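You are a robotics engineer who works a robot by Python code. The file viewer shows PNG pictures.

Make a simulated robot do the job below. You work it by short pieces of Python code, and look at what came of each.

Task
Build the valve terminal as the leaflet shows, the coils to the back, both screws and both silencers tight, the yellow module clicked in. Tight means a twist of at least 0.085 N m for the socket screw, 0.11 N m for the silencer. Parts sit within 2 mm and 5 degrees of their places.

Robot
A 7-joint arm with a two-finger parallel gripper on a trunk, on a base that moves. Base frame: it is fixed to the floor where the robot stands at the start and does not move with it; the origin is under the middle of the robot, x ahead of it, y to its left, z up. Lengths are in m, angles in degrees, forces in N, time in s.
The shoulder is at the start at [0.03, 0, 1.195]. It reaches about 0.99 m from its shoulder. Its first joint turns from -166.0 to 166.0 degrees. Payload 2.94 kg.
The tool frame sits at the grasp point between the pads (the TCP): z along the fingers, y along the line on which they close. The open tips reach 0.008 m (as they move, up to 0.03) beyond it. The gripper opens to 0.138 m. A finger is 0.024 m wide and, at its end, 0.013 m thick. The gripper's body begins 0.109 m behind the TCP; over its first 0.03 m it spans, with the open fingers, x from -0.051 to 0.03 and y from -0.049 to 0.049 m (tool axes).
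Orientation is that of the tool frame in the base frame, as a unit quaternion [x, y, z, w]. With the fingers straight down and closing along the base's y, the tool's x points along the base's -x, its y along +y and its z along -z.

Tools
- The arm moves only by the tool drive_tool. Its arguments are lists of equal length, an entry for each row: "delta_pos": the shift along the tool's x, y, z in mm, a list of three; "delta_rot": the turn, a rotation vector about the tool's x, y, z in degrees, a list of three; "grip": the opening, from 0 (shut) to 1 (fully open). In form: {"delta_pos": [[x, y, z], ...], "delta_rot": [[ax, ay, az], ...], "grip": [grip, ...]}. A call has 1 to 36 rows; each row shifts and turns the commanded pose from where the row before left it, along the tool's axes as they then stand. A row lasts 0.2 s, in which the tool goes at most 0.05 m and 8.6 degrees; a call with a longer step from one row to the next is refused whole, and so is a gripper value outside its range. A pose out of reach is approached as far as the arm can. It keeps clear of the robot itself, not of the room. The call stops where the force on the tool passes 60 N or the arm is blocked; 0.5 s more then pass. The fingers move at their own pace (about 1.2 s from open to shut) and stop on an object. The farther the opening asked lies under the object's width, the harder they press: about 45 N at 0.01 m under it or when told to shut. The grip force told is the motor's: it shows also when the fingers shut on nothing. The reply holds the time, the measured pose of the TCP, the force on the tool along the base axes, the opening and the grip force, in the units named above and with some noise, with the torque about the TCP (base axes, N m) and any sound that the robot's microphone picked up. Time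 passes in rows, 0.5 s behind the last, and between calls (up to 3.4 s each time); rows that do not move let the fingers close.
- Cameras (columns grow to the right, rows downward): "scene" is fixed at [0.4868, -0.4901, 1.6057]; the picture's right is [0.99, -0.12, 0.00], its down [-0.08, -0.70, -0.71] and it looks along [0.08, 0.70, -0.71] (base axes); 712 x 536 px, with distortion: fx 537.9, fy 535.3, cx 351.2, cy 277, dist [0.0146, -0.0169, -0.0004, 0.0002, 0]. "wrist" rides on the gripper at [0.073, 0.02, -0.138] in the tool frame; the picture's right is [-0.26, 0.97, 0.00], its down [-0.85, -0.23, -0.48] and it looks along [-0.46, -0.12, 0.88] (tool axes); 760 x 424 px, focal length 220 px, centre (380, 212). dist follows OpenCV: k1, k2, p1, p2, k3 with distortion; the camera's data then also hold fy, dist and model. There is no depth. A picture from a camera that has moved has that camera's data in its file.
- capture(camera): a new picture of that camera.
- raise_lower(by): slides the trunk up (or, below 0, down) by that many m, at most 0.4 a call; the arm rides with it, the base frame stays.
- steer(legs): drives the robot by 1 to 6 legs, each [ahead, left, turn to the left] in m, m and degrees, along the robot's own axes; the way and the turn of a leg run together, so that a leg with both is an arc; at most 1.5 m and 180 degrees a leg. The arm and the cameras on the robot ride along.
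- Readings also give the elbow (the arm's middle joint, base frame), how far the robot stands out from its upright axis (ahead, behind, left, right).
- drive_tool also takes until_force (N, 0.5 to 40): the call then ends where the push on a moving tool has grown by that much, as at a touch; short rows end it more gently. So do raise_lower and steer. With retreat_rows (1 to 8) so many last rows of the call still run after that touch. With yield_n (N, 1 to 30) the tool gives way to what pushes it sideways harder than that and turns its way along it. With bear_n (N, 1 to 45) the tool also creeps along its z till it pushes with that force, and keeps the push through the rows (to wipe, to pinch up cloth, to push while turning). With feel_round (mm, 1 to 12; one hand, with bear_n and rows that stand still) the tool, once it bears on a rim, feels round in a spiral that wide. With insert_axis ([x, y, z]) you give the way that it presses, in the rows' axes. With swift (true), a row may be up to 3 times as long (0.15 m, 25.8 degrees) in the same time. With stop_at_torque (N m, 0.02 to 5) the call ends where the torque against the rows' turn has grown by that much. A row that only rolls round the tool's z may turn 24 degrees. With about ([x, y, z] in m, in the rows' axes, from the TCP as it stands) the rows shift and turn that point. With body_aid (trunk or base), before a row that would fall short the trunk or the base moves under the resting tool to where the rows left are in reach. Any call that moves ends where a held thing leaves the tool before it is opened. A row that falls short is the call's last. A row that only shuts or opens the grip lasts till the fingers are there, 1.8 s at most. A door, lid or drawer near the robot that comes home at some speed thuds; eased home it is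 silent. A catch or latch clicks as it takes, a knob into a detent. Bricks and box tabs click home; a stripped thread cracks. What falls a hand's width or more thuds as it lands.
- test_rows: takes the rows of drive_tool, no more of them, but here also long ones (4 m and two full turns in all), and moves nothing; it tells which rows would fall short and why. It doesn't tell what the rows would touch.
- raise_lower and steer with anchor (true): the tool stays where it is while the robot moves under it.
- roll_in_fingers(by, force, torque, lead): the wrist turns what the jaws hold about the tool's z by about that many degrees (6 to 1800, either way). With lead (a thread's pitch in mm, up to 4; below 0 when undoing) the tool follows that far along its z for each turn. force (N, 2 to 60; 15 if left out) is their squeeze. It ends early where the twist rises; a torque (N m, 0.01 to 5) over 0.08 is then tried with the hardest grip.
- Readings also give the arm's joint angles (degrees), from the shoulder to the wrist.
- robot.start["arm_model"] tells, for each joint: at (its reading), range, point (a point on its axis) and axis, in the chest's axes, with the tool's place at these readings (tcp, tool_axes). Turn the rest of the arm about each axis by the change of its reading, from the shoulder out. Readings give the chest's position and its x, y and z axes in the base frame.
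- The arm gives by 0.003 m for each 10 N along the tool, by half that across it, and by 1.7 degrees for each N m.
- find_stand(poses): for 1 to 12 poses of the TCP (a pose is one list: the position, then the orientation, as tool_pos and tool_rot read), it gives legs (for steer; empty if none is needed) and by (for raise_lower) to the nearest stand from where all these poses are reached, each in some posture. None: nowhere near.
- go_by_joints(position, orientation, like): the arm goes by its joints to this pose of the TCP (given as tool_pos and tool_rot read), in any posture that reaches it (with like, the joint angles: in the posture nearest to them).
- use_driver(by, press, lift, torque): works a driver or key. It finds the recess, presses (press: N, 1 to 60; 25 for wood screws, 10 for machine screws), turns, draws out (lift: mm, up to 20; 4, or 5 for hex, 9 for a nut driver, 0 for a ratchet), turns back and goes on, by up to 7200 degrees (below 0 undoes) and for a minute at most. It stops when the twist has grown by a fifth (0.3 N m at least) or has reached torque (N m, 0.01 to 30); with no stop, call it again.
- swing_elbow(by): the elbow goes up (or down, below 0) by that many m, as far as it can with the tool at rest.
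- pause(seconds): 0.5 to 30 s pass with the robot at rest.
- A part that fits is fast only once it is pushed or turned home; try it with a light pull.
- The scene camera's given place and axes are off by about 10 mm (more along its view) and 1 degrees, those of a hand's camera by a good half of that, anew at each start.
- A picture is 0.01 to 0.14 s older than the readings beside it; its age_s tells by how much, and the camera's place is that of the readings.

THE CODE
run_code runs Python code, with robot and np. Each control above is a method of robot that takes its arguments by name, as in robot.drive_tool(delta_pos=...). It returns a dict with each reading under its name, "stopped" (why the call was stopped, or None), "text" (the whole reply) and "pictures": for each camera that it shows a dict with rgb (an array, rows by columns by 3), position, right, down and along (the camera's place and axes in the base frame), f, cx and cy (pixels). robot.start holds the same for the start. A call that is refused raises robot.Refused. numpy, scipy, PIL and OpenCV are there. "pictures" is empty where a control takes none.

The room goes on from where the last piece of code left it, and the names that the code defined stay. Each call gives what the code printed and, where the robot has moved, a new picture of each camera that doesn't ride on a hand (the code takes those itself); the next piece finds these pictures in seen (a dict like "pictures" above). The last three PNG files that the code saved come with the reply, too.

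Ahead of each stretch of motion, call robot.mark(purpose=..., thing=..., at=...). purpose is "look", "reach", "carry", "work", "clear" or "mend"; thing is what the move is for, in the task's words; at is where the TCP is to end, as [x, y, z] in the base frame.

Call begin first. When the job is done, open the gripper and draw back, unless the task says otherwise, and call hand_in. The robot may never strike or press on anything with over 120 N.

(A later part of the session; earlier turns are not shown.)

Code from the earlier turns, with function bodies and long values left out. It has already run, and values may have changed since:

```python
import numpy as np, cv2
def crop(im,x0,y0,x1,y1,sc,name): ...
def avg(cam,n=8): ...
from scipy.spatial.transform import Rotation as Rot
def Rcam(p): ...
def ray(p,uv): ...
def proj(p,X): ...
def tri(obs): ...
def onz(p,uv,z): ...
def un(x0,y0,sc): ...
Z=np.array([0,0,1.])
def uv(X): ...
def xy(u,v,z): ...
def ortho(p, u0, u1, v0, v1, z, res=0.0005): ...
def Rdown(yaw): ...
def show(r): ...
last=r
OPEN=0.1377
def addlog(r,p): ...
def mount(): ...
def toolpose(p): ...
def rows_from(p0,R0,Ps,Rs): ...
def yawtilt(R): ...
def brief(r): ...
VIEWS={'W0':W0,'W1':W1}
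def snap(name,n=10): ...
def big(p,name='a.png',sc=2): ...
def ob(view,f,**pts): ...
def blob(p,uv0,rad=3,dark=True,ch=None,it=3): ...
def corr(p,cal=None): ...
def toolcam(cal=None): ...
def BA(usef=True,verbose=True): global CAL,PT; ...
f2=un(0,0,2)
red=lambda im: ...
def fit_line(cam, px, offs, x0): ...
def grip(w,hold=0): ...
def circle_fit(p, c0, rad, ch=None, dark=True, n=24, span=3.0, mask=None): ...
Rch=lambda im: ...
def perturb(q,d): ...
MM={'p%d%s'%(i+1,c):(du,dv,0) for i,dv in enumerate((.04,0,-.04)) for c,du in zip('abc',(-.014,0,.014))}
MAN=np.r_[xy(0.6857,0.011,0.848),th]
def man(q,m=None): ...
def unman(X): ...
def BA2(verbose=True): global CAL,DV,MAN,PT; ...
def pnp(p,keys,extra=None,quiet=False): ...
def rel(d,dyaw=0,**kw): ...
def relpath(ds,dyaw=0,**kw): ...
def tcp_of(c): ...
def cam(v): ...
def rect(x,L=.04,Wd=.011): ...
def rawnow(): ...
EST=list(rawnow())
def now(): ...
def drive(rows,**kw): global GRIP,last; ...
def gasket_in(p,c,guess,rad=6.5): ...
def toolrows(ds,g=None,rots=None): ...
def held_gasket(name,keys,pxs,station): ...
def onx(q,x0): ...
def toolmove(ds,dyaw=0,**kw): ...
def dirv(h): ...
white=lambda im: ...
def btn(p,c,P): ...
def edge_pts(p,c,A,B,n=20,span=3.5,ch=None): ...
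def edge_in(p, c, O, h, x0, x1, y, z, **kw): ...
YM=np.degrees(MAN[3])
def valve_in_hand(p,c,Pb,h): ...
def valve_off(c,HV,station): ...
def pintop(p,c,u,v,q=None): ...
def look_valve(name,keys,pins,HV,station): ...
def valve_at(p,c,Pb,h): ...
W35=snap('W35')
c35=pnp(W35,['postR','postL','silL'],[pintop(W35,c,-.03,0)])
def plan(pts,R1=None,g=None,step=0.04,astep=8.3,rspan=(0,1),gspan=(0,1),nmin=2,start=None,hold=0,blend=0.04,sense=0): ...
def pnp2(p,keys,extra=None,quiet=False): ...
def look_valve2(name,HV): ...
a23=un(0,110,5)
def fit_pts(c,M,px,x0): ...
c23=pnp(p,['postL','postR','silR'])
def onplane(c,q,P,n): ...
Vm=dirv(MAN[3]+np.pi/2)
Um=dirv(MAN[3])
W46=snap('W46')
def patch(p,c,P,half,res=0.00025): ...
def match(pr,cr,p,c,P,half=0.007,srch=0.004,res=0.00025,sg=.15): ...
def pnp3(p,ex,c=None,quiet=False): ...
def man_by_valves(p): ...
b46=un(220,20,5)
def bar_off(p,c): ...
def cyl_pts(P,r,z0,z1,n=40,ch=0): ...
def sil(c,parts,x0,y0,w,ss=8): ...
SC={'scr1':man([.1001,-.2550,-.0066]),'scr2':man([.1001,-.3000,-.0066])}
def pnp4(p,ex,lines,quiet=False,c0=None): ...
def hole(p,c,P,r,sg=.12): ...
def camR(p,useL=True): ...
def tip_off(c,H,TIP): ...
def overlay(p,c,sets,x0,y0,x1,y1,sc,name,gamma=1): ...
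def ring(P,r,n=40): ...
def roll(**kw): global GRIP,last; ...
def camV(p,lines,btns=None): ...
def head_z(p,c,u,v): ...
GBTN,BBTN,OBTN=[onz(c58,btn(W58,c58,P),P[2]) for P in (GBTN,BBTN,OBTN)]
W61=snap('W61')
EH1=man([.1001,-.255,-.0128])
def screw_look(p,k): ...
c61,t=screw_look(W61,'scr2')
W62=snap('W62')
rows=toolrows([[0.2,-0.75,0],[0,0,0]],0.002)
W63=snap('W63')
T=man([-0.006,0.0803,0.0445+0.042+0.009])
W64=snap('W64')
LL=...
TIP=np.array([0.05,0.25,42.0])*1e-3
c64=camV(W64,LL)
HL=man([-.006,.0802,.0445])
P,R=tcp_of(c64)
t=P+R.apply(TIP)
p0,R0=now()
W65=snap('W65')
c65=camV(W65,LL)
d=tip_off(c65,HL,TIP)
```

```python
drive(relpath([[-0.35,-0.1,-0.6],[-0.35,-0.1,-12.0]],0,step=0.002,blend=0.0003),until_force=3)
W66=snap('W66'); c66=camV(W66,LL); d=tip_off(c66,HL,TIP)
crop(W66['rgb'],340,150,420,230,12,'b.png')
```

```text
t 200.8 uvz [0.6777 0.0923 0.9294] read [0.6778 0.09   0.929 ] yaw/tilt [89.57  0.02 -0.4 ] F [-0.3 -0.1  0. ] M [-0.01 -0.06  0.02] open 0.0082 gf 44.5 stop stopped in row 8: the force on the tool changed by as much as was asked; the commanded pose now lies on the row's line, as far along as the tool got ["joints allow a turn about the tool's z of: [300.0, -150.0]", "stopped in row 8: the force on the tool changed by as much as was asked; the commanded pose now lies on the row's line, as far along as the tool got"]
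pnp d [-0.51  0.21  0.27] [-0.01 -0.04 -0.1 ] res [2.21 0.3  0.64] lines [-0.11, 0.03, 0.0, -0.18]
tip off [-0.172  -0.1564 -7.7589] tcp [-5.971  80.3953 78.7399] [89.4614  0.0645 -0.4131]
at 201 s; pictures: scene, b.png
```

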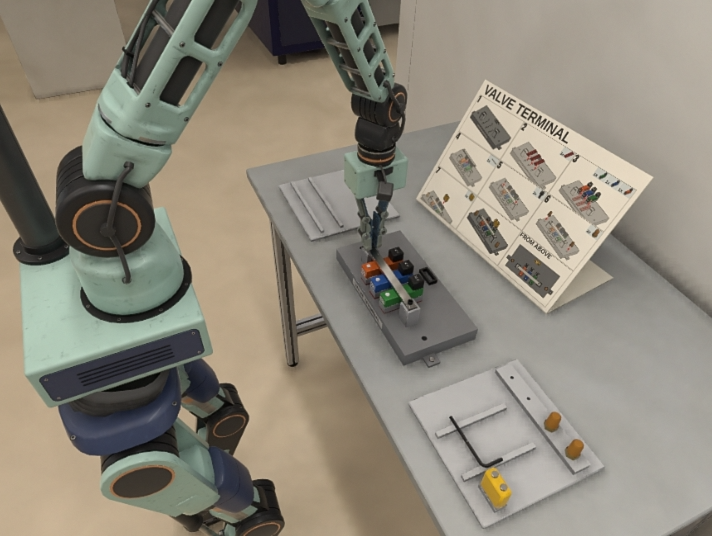

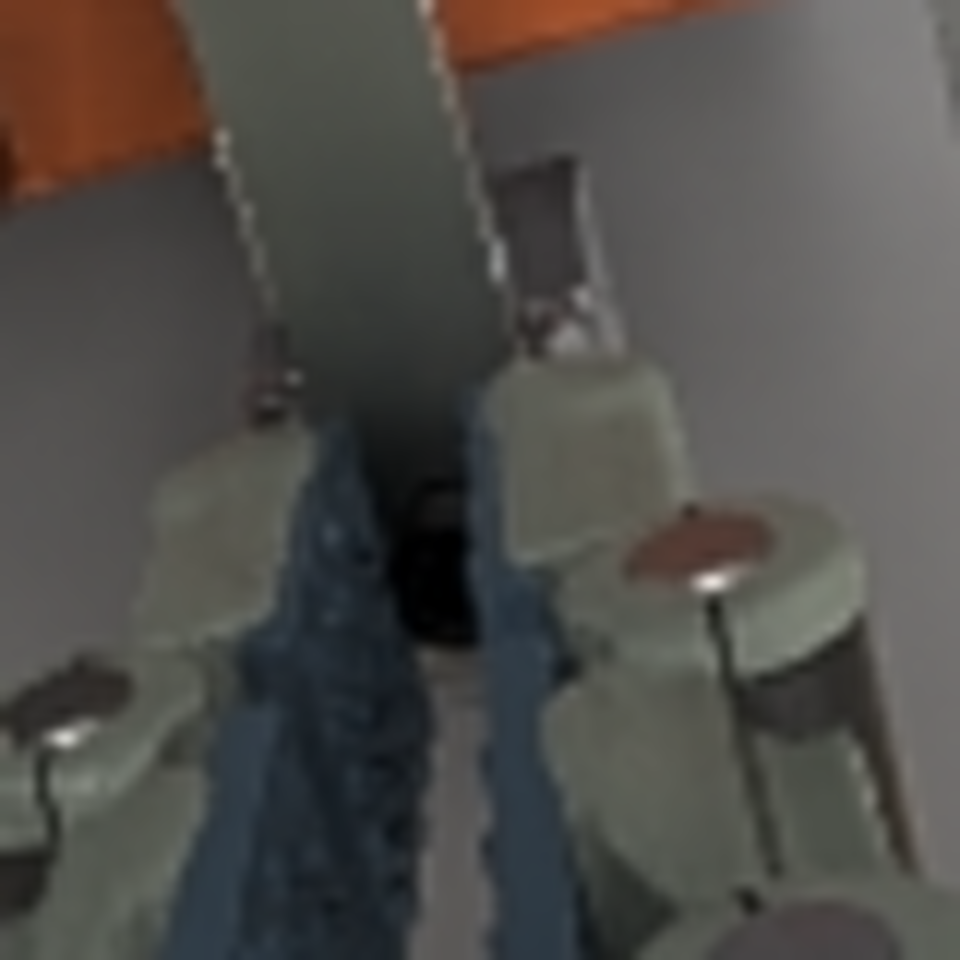

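```python
robot.mark(purpose='work',thing='second socket screw',at=list(man([-0.006,0.08,0.0745])))
r=roll(by=1650,force=15,torque=0.18,lead=1.0)
W67=snap('W67'); big(W67); crop(W67['rgb'],340,150,420,230,12,'b.png')
```

```text
t 256.3 uvz [0.6784 0.0898 0.925 ] read [0.6773 0.0913 0.9247] yaw/tilt [-67.68   0.12  -0.37] F [ 0.2  0.5 -0.1] M [0.04 0.01 0.02] open 0.0146 gf 0.0 stop the twist at the wrist rose to the torque asked for ['mean force: [0.18, -0.3, 0.38]', 'fingers rolled: 1453.0', 'strokes: 10', 'stopped: the twist at the wrist rose to the torque asked for']
at 256 s; pictures: scene, a.png, b.png
```

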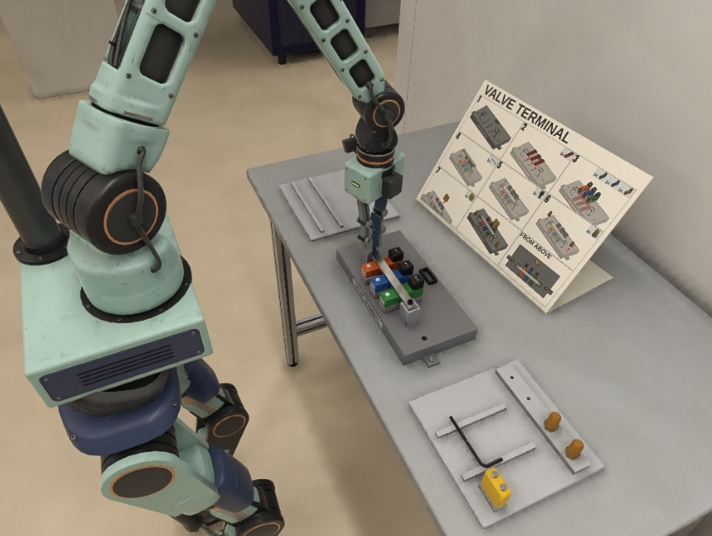

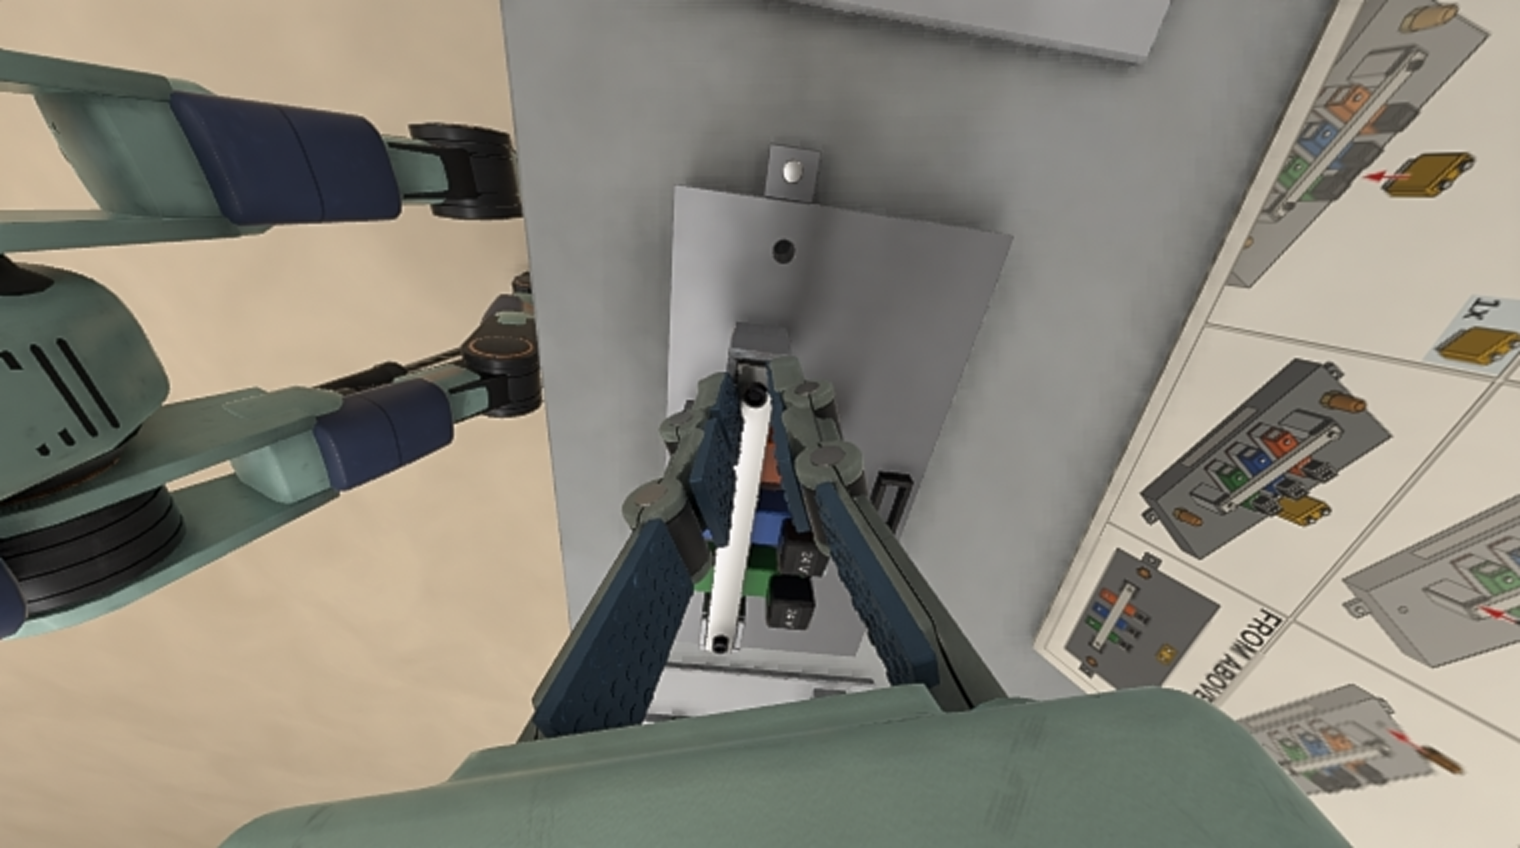

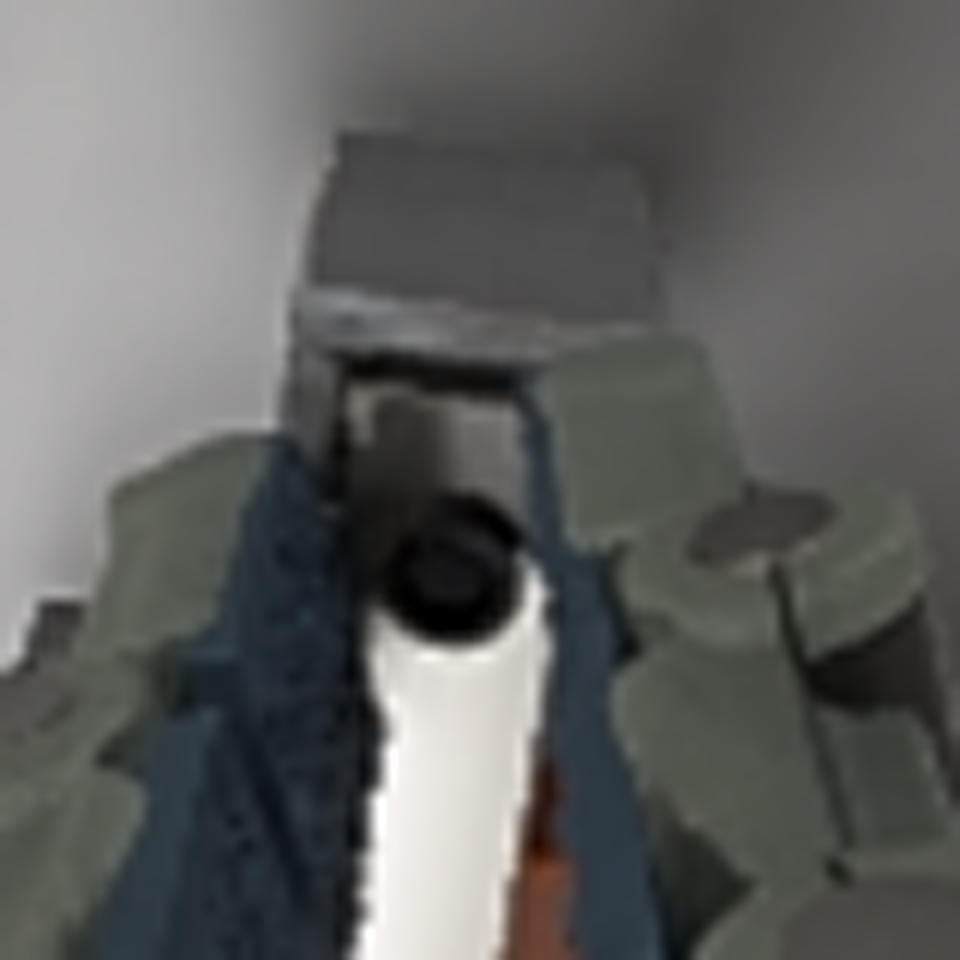

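```python
LL2=[([-.0495,.145,0],[-.0495,.06,0]),([.0997,.145,0],[.0997,.04,0]),([.02,.1498,0],[.095,.1498,0]),([-.047,.1498,0],[-.015,.1498,0])]
c67=pnp4(W67,[hole(W67,corr(W67),man(MM['silL']),.0046)],LL2); head_z(W67,c67,-.006,.08)
H0=man([-.006,.08,.0445]); overlay(W67,c67,[(ring(H0,.005),(0,255,0)),(ring(H0+.006*Z,.0046),(255,0,0))],360,175,400,217,16,'a.png',.7)
c46=pnp3(W46,[(SC['scr2'],blob(W46,b46(499,1023),8.5),.15)])
crop(W61['rgb'],235,180,345,250,12,'b.png')
for nm,q46,q61,q23 in (('sil1',(284,778),(621,433),(662,1073)),('sil2',(60,345),(511,459),(490,1112))):
    X,e=tri([(c46,b46(*q46)),(c61,f2(*q61)),(c23,a23(*q23))]); print(nm,unman(X)*1e3,np.round(e,2))
print('hole',circle_fit(W35,proj(c35,man(MM['silL']))[0],7,span=2.5)[1],np.ptp(proj(c35,ring(man(MM['silL']),.004)),axis=0))
sets=[]
for v in (-.355,-.405):
    for r_,z in ((.0095,-.0128),(.0095,-.006),(.008,.0),(.007,.02),(.005,.024)): sets.append((ring(man([.1,v,z]),r_),(0,0,255)))
overlay(VIEWS['W23'],c23,sets,85,285,175,345,14,'c.png')
```

```text
pnp d [-0.75  1.58 -0.75] [ 0.01  0.02 -0.11] res [0.1] lines [-0.01, -0.01, -0.17, 0.09]
head centre [-7.383  79.8843 45.9373] [11.2 13.3]
head centre [-5.8453 80.0162 47.735 ] [11.2 13.3]
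tcp [-5.9512 79.4499 73.3177] [-67.7872   0.1004  -0.3581]
pnp d [ 0.56 -0.39  0.03] [-0.01 -0.01 -0.01] res [0.02] [0.15]
sil1 [  99.6795 -355.2835   20.0078] [0.65 0.41 0.19]
sil2 [  99.8752 -405.1508   20.3257] [0.71 0.8  0.33]
hole (13.503110885620117, 15.977800369262695) [10.6074 12.4088]
at 256 s; pictures: a.png, b.png, c.png
```

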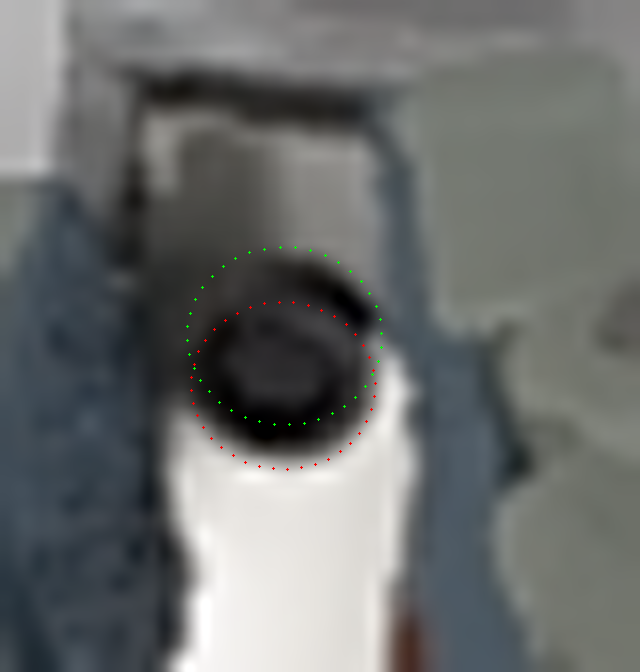

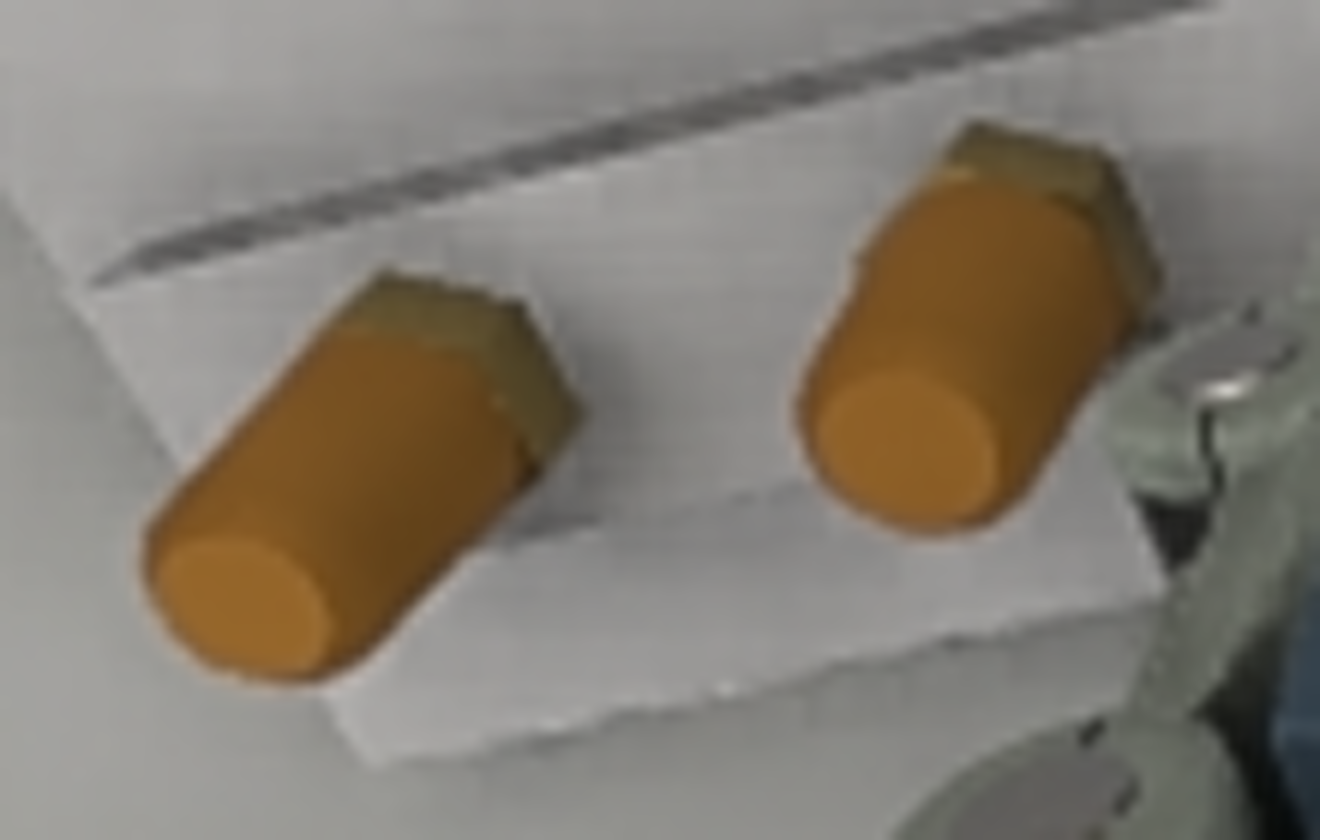

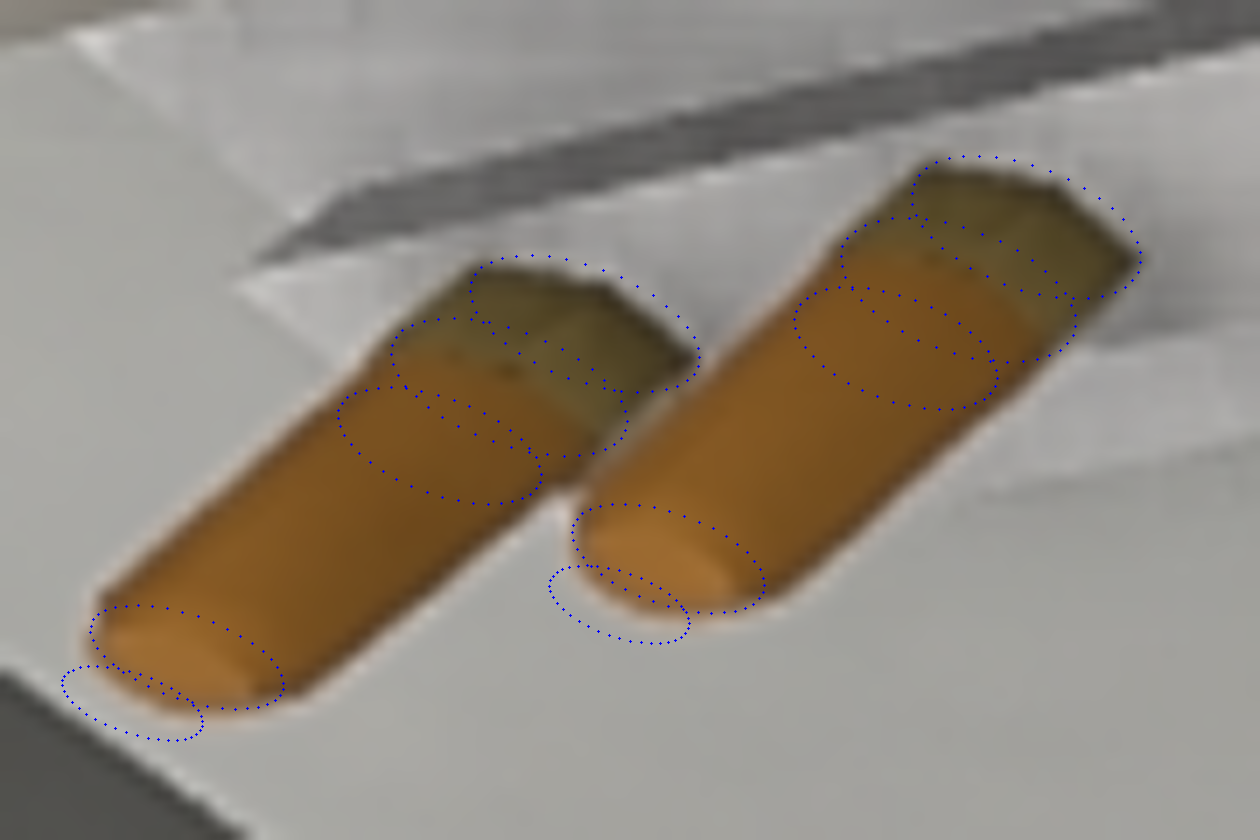

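```python
SI={'sil1':man([.1,-.3552,.0201]),'sil2':man([.1,-.4052,.0201])}
robot.mark(purpose='clear',thing='second socket screw',at=list(now()[0]+0.02*Z))
T=SI['sil1']+0.015*Z
robot.mark(purpose='reach',thing='first silencer',at=list(T))
p0=now()[0]; EST[1]=Rdown(17.5+yawtilt(EST[1])[0])
drive(plan([np.r_[p0[:2],0.962],np.r_[T[:2],0.955],T+0.03*Z],Rdown(YM),g=0.027,gspan=(.05,.5),rspan=(.05,.85),hold=1,blend=0.018))
W68=snap('W68'); big(W68); crop(W68['rgb'],310,140,430,240,10,'b.png')
```

```text
t 259.9 uvz [ 0.7796 -0.3431  0.9178] read [ 0.7767 -0.3419  0.9167] yaw/tilt [-0.5   0.21 -0.51] F [ 0.6 -0.5 -0.5] M [0.03 0.   0.02] open 0.0269 gf 0.1 stop None ["joints allow a turn about the tool's z of: [230.0, -160.0]"]
at 260 s; pictures: scene, a.png, b.png
```

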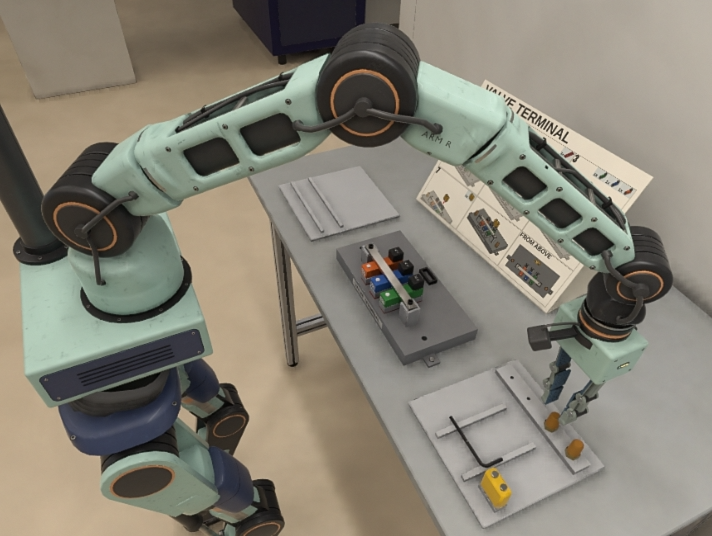

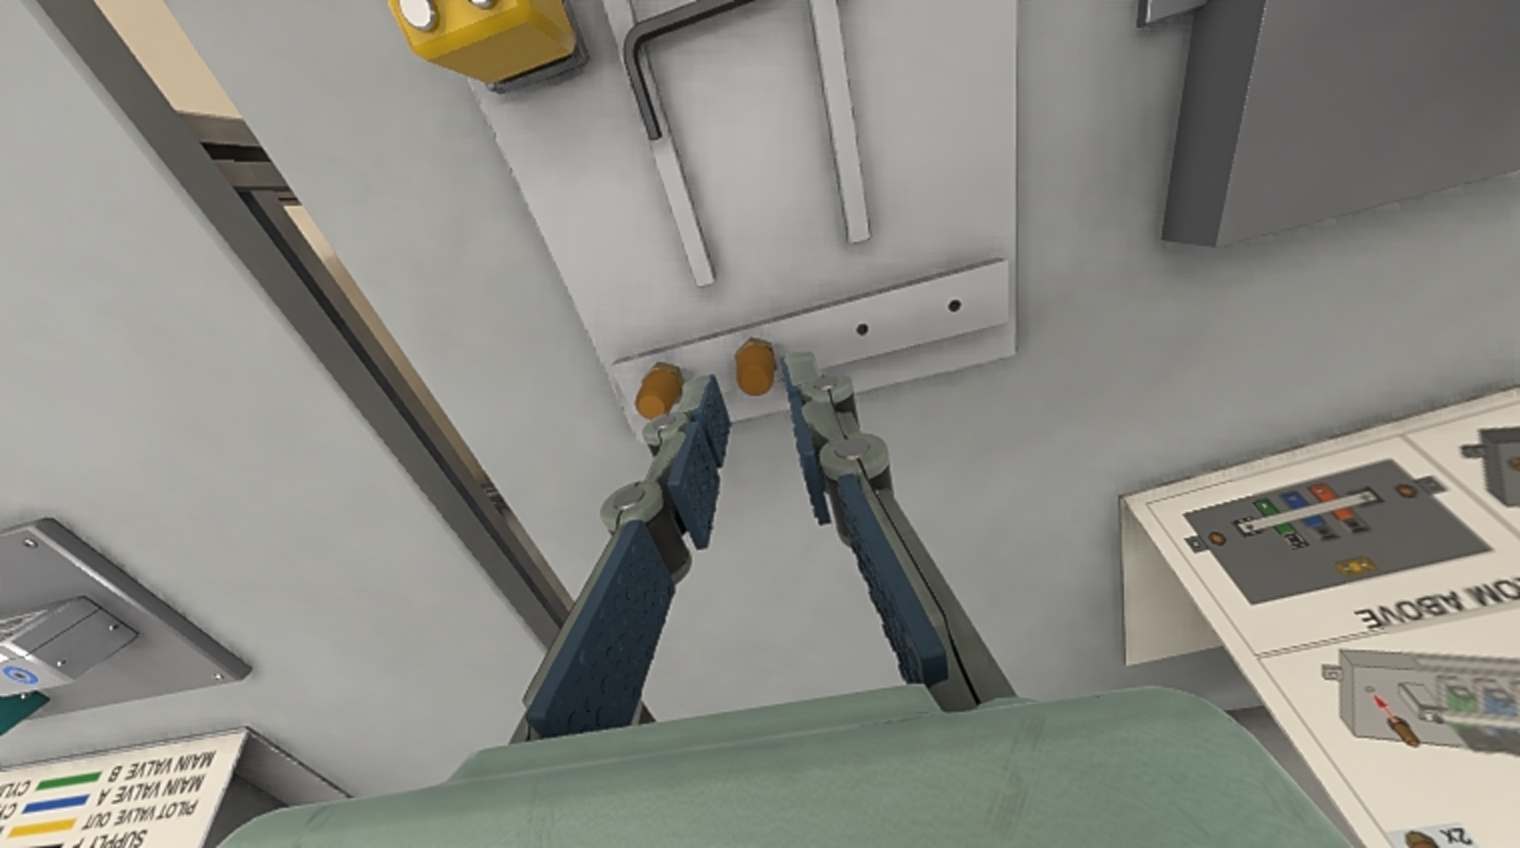

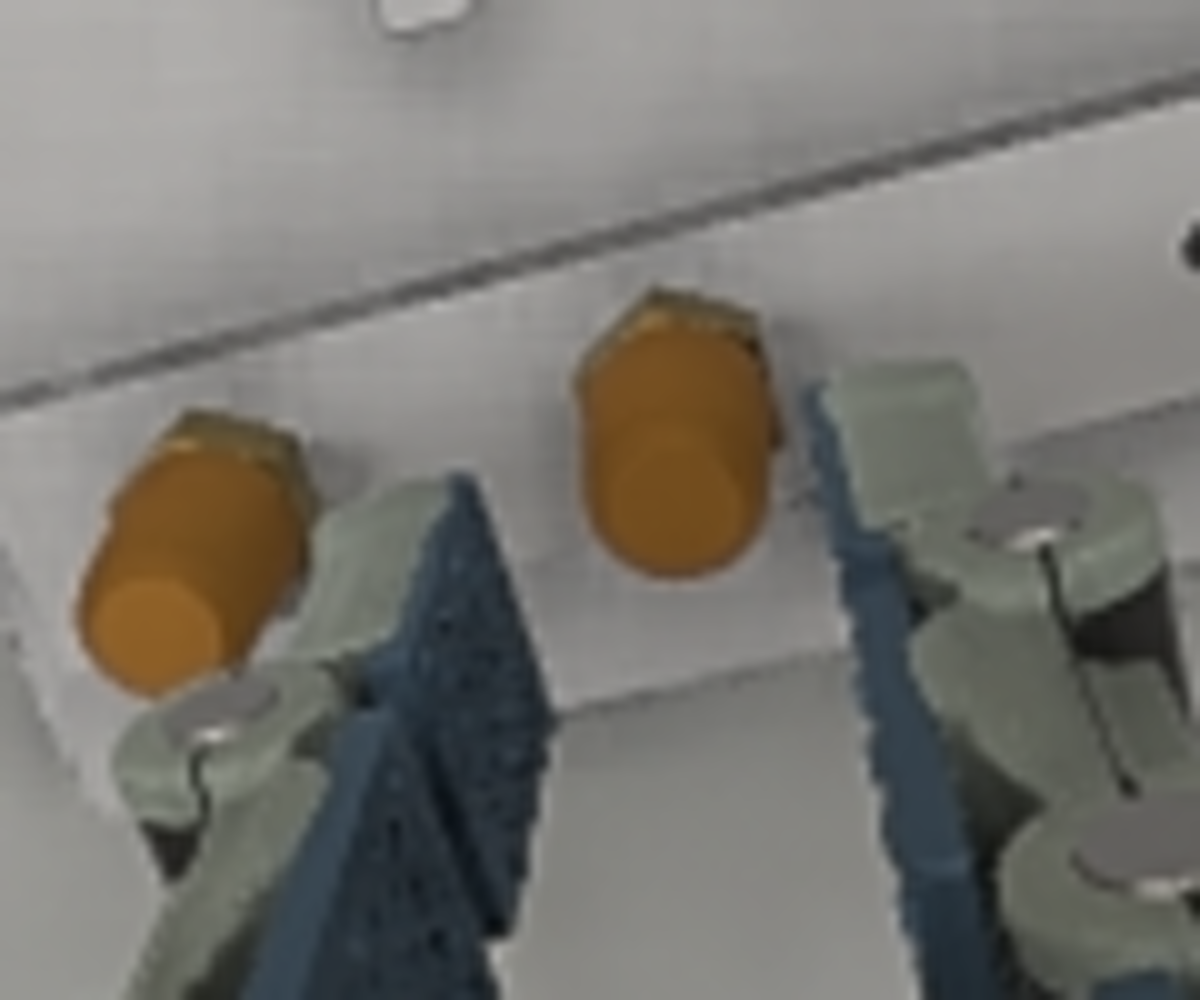

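```python
EH2=man([.1001,-.300,-.0128])
def tray_cam(p):
    c=corr(p); return pnp4(p,[hole(p,c,EH1,.0033,.15),hole(p,c,EH2,.0033,.15)],[([.04,-.1498,0],[.095,-.1498,0]),([.0997,-.145,0],[.0997,-.09,0])])
def sil_look(p,k):
    c=tray_cam(p); P,R=tcp_of(c); t=R.inv().apply(SI[k]-P)*1e3; print('tcp',unman(P)*1e3,yawtilt(R),k,'top in tool',t)
    overlay(p,c,[(ring(SI[k],.0055),(0,0,255)),(ring(SI[k]-.003*Z,.008),(0,255,0)),(ring(SI[k]-.033*Z,.0092),(255,0,0))],345,160,415,230,14,'b.png'); return c,t
c68,t=sil_look(W68,'sil1'); import shutil; shutil.copy('b.png','a.png')
P,R=tcp_of(c68); D=SI['sil1']+0.015*Z-P; D[:2]*=0.75
p0,R0=now()
drive(plan([p0+D],Rot.from_rotvec(0.45*(Rdown(YM)*R.inv()).as_rotvec())*R0,step=0.015))
W69=snap('W69'); c69,t=sil_look(W69,'sil1')
```

```text
pnp d [-1.16  0.44  1.36] [0.01 0.03 0.04] res [0.21 0.09] lines [0.02, 0.21]
tcp [  97.6956 -353.9121   68.1544] [-0.4596  0.1882 -0.5012] sil1 top in tool [-2.1454 -0.8649 48.0713]
t 261.1 uvz [ 0.7802 -0.3433  0.885 ] read [ 0.7798 -0.3453  0.8846] yaw/tilt [-0.63  0.26  0.02] F [-0.1  0.4 -0.2] M [ 0.01 -0.    0.02] open 0.0269 gf 0.1 stop None ["joints allow a turn about the tool's z of: [230.0, -160.0]"]
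pnp d [ 0.38 -0.75  0.64] [-0.    0.01  0.02] res [0.38 0.13] lines [0.02, 0.12]
tcp [  99.9582 -355.38     34.7263] [-0.6033  0.2462  0.0151] sil1 top in tool [ 0.0217  0.1757 14.6264]
at 261 s; pictures: scene, a.png, b.png
```

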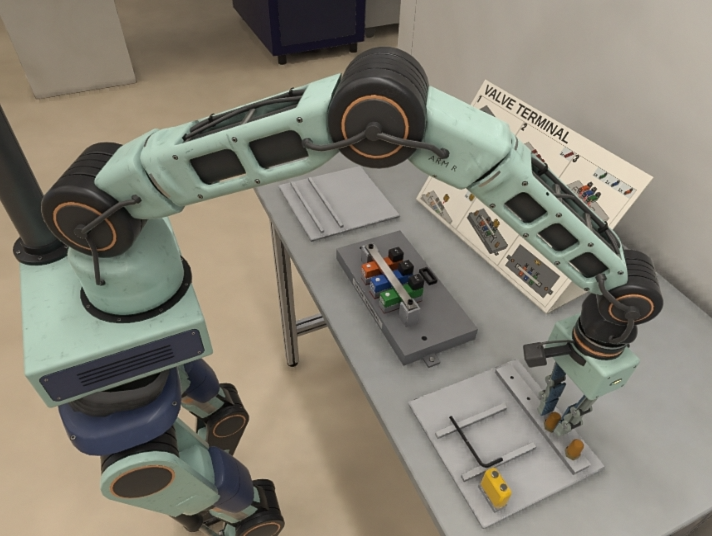

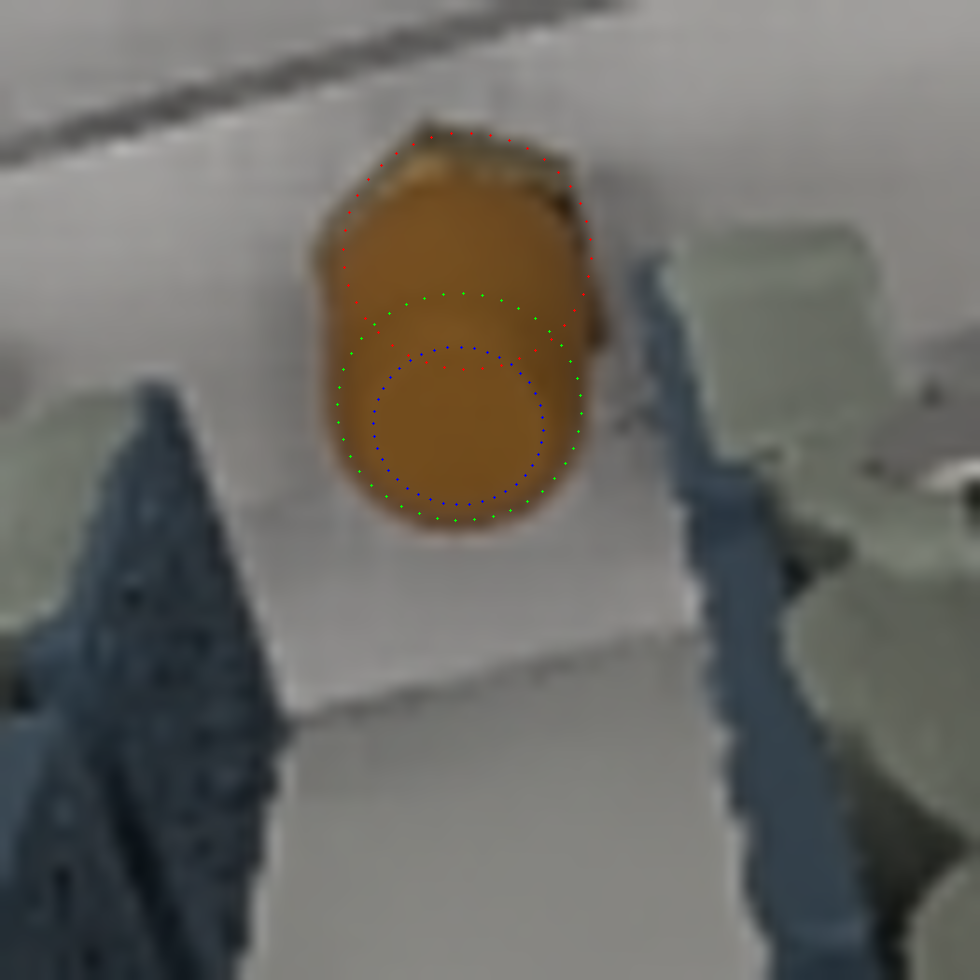

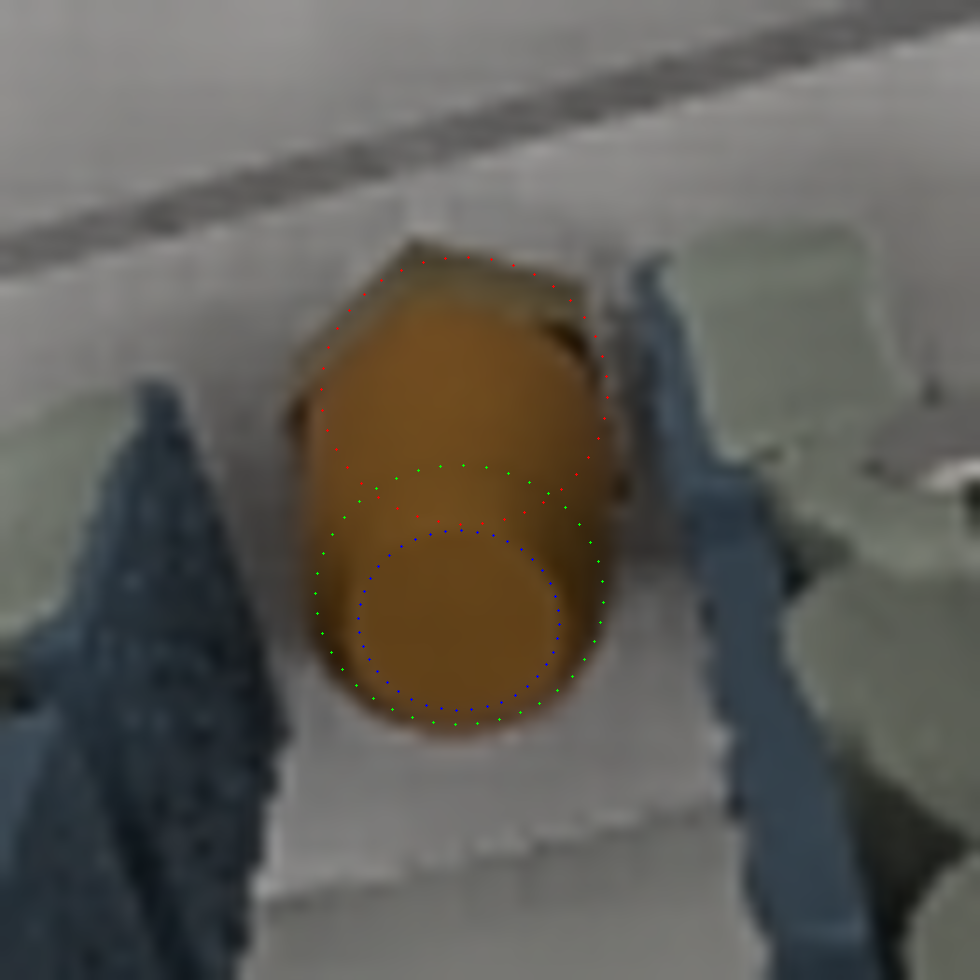

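```python
grip(0.009)
W70=snap('W70'); c70,t=sil_look(W70,'sil1'); shutil.copy('b.png','c.png')
assert 0.014<last['opening']<0.019
T=man([0,0.130,0.0556+0.009])
robot.mark(purpose='carry',thing='first silencer',at=list(man([0,0.13,0.055])))
p0=now()[0]
drive(plan([np.r_[p0[:2],0.975],np.r_[T[:2],0.984],T],Rdown(YM+90),hold=1,blend=0.028,step=0.04,rspan=(.1,.88)))
W71=snap('W71'); big(W71); crop(W71['rgb'],340,150,420,230,12,'b.png')
```

```text
t 261.8 uvz [ 0.7802 -0.3432  0.885 ] read [ 0.7797 -0.3451  0.8847] yaw/tilt [-0.63  0.27  0.03] F [-0.7 -0.2 -0.2] M [0.   0.01 0.04] open 0.0183 gf 31.7 stop None ['mean force: [0.16, 0.05, 0.02]', "joints allow a turn about the tool's z of: [230.0, -160.0]"]
pnp d [ 0.3  -0.74  0.96] [-0.01  0.    0.05] res [0.37 0.13] lines [0.0, 0.11]
tcp [  99.8725 -355.2021   35.0704] [-0.5788  0.2679  0.0209] sil1 top in tool [-0.0576 -0.0036 14.9708]
t 266.0 uvz [0.6813 0.1434 0.9139] read [0.6829 0.1414 0.9128] yaw/tilt [89.44 -0.23  0.06] F [-0.3 -0.  -0.3] M [-0.02 -0.    0.01] open 0.0183 gf 31.7 stop None ["joints allow a turn about the tool's z of: [300.0, -150.0]"]
at 266 s; pictures: scene, c.png, a.png, b.png
```

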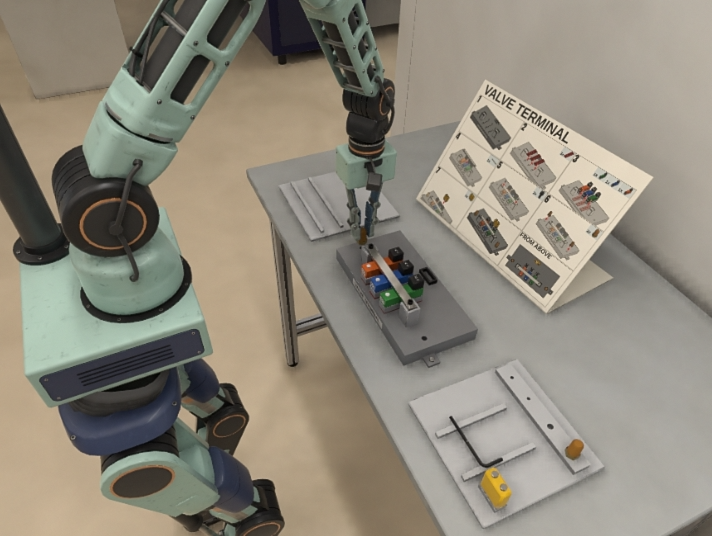

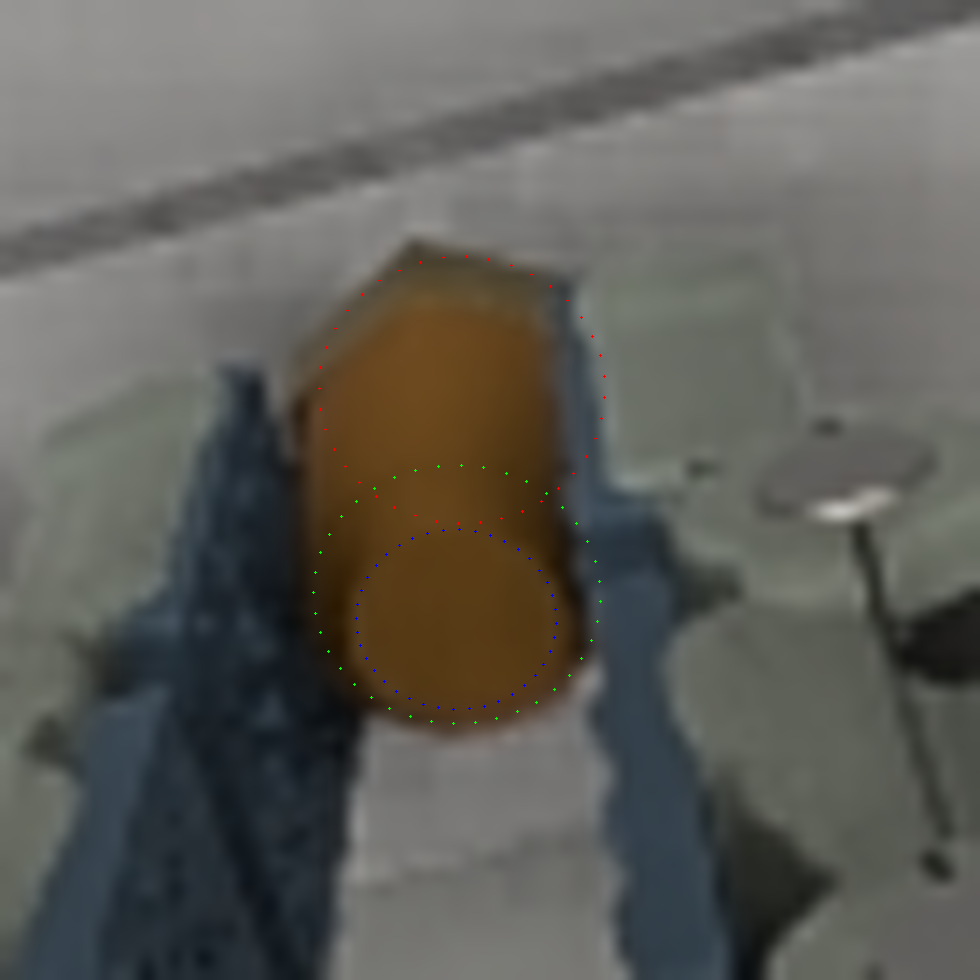

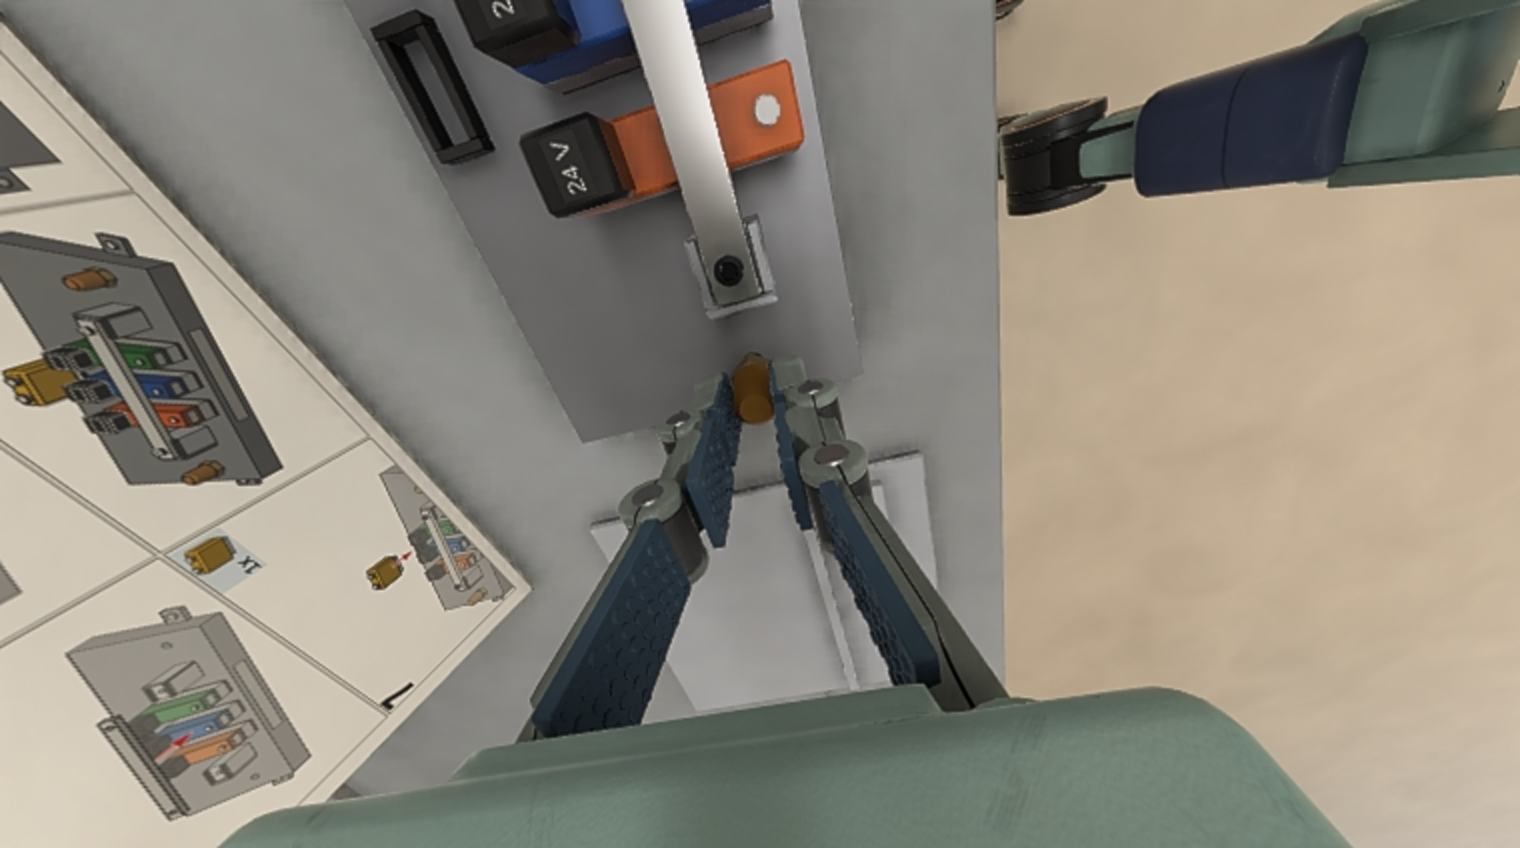

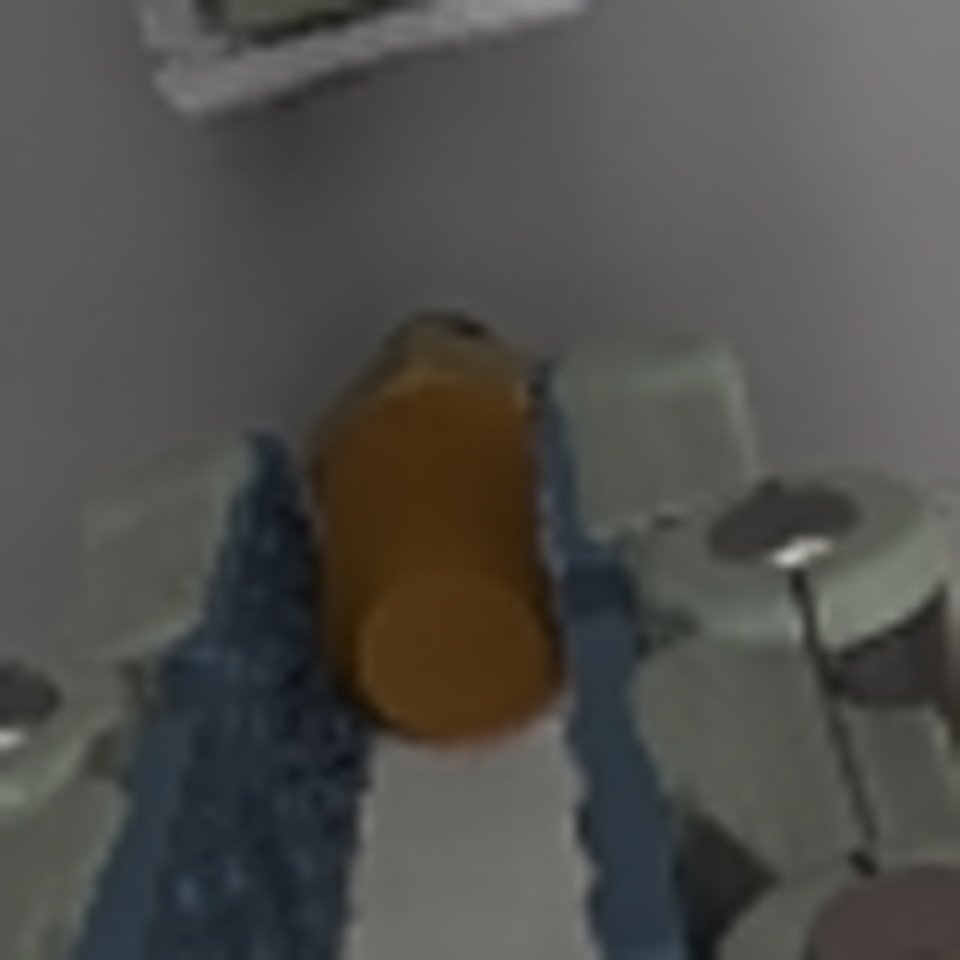

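```python
LS=[([-.0495,.06,0],[-.0495,.145,0]),([.0997,.03,0],[.0997,.145,0]),([.06,.1498,0],[.097,.1498,0]),([-.048,.1498,0],[-.036,.1498,0])]
def camSL(p):
    c=corr(p); H=man([-.006,.08,.0475]); q=blob(p,proj(c,H)[0],8.5,it=6); q=circle_fit(p,q,7.2,span=2)[0]
    return pnp4(p,[(OBTN,btn(p,c,OBTN),.25),(H,q,.2)],LS)
TIP=np.array([0.15,0.2,55.7])*1e-3; HS=man(MM['silL'])
c71=camSL(W71); d=tip_off(c71,HS,TIP)
drive(rel([-.55*d[0],-.55*d[1],-(d[2]-2.3)],0,step=0.004))
W72=snap('W72'); c72=camSL(W72); d=tip_off(c72,HS,TIP)
```

```text
pnp d [ 0.97 -0.37  0.11] [-0.06 -0.21  0.02] res [0.7  0.16] lines [0.04, -0.08, 0.18, -0.31]
tip off [-1.164   0.7834  7.3841] tcp [ -0.9472 130.9373  63.084 ] [89.4603 -0.0169 -0.0046]
t 266.7 uvz [0.6818 0.1424 0.9103] read [0.6851 0.1411 0.9096] yaw/tilt [89.59 -0.29  0.1 ] F [ 0.1 -0.4 -0.5] M [ 0.04  0.02 -0.01] open 0.0183 gf 31.6 stop None ["joints allow a turn about the tool's z of: [300.0, -150.0]"]
pnp d [ 1.78  0.18 -0.71] [-0.05 -0.19 -0.1 ] res [0.78 0.21] lines [0.05, -0.09, 0.09, -0.05]
tip off [0.1188 0.3628 3.0133] tcp [  0.4146 130.4569  58.713 ] [89.4834 -0.0978  0.0576]
at 267 s; pictures: scene
```

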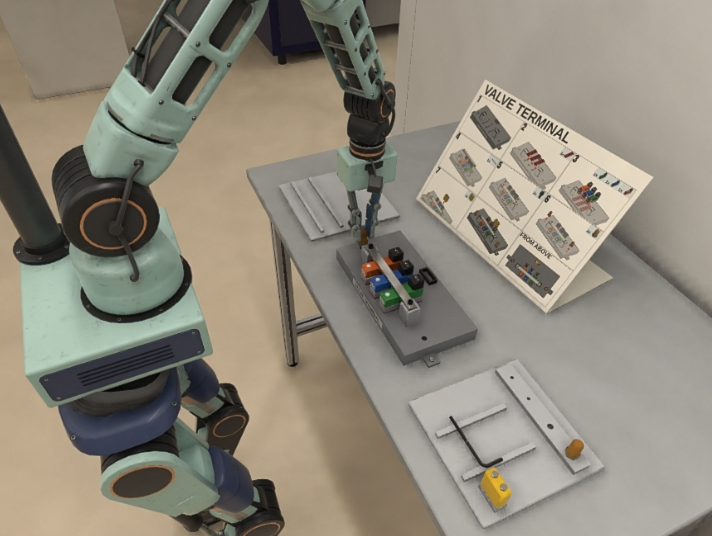

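```python
drive(relpath([[0,-0.3,-0.8],[0,-0.3,-9.0]],0,step=0.002,blend=0.0004),until_force=3)
W73=snap('W73'); c73=camSL(W73); d=tip_off(c73,HS,TIP); crop(W73['rgb'],340,150,420,230,12,'b.png'); print(last['joint angles'])
```

```text
t 268.8 uvz [0.6825 0.1418 0.901 ] read [0.6845 0.1407 0.8994] yaw/tilt [89.51 -0.3   0.12] F [ 0.8 -1.2 -0.4] M [ 0.02 -0.03  0.02] open 0.0183 gf 32.0 stop stopped in row 7: the force on the tool changed by as much as was asked; the commanded pose now lies on the row's line, as far along as the tool got ["joints allow a turn about the tool's z of: [300.0, -150.0]", "stopped in row 7: the force on the tool changed by as much as was asked; the commanded pose now lies on the row's line, as far along as the tool got"]
pnp d [ 0.53  0.61 -0.86] [-0.06 -0.27 -0.03] res [0.75 0.22] lines [0.0, -0.08, 0.1, -0.08]
tip off [-0.2479  0.1652 -6.5077] tcp [ -0.0185 130.2606  49.1923] [89.4816 -0.0295  0.0558]
[-3.9, 38.4, 16.6, 113.5, -20.0, 31.0, -54.8]
at 269 s; pictures: scene, b.png
```

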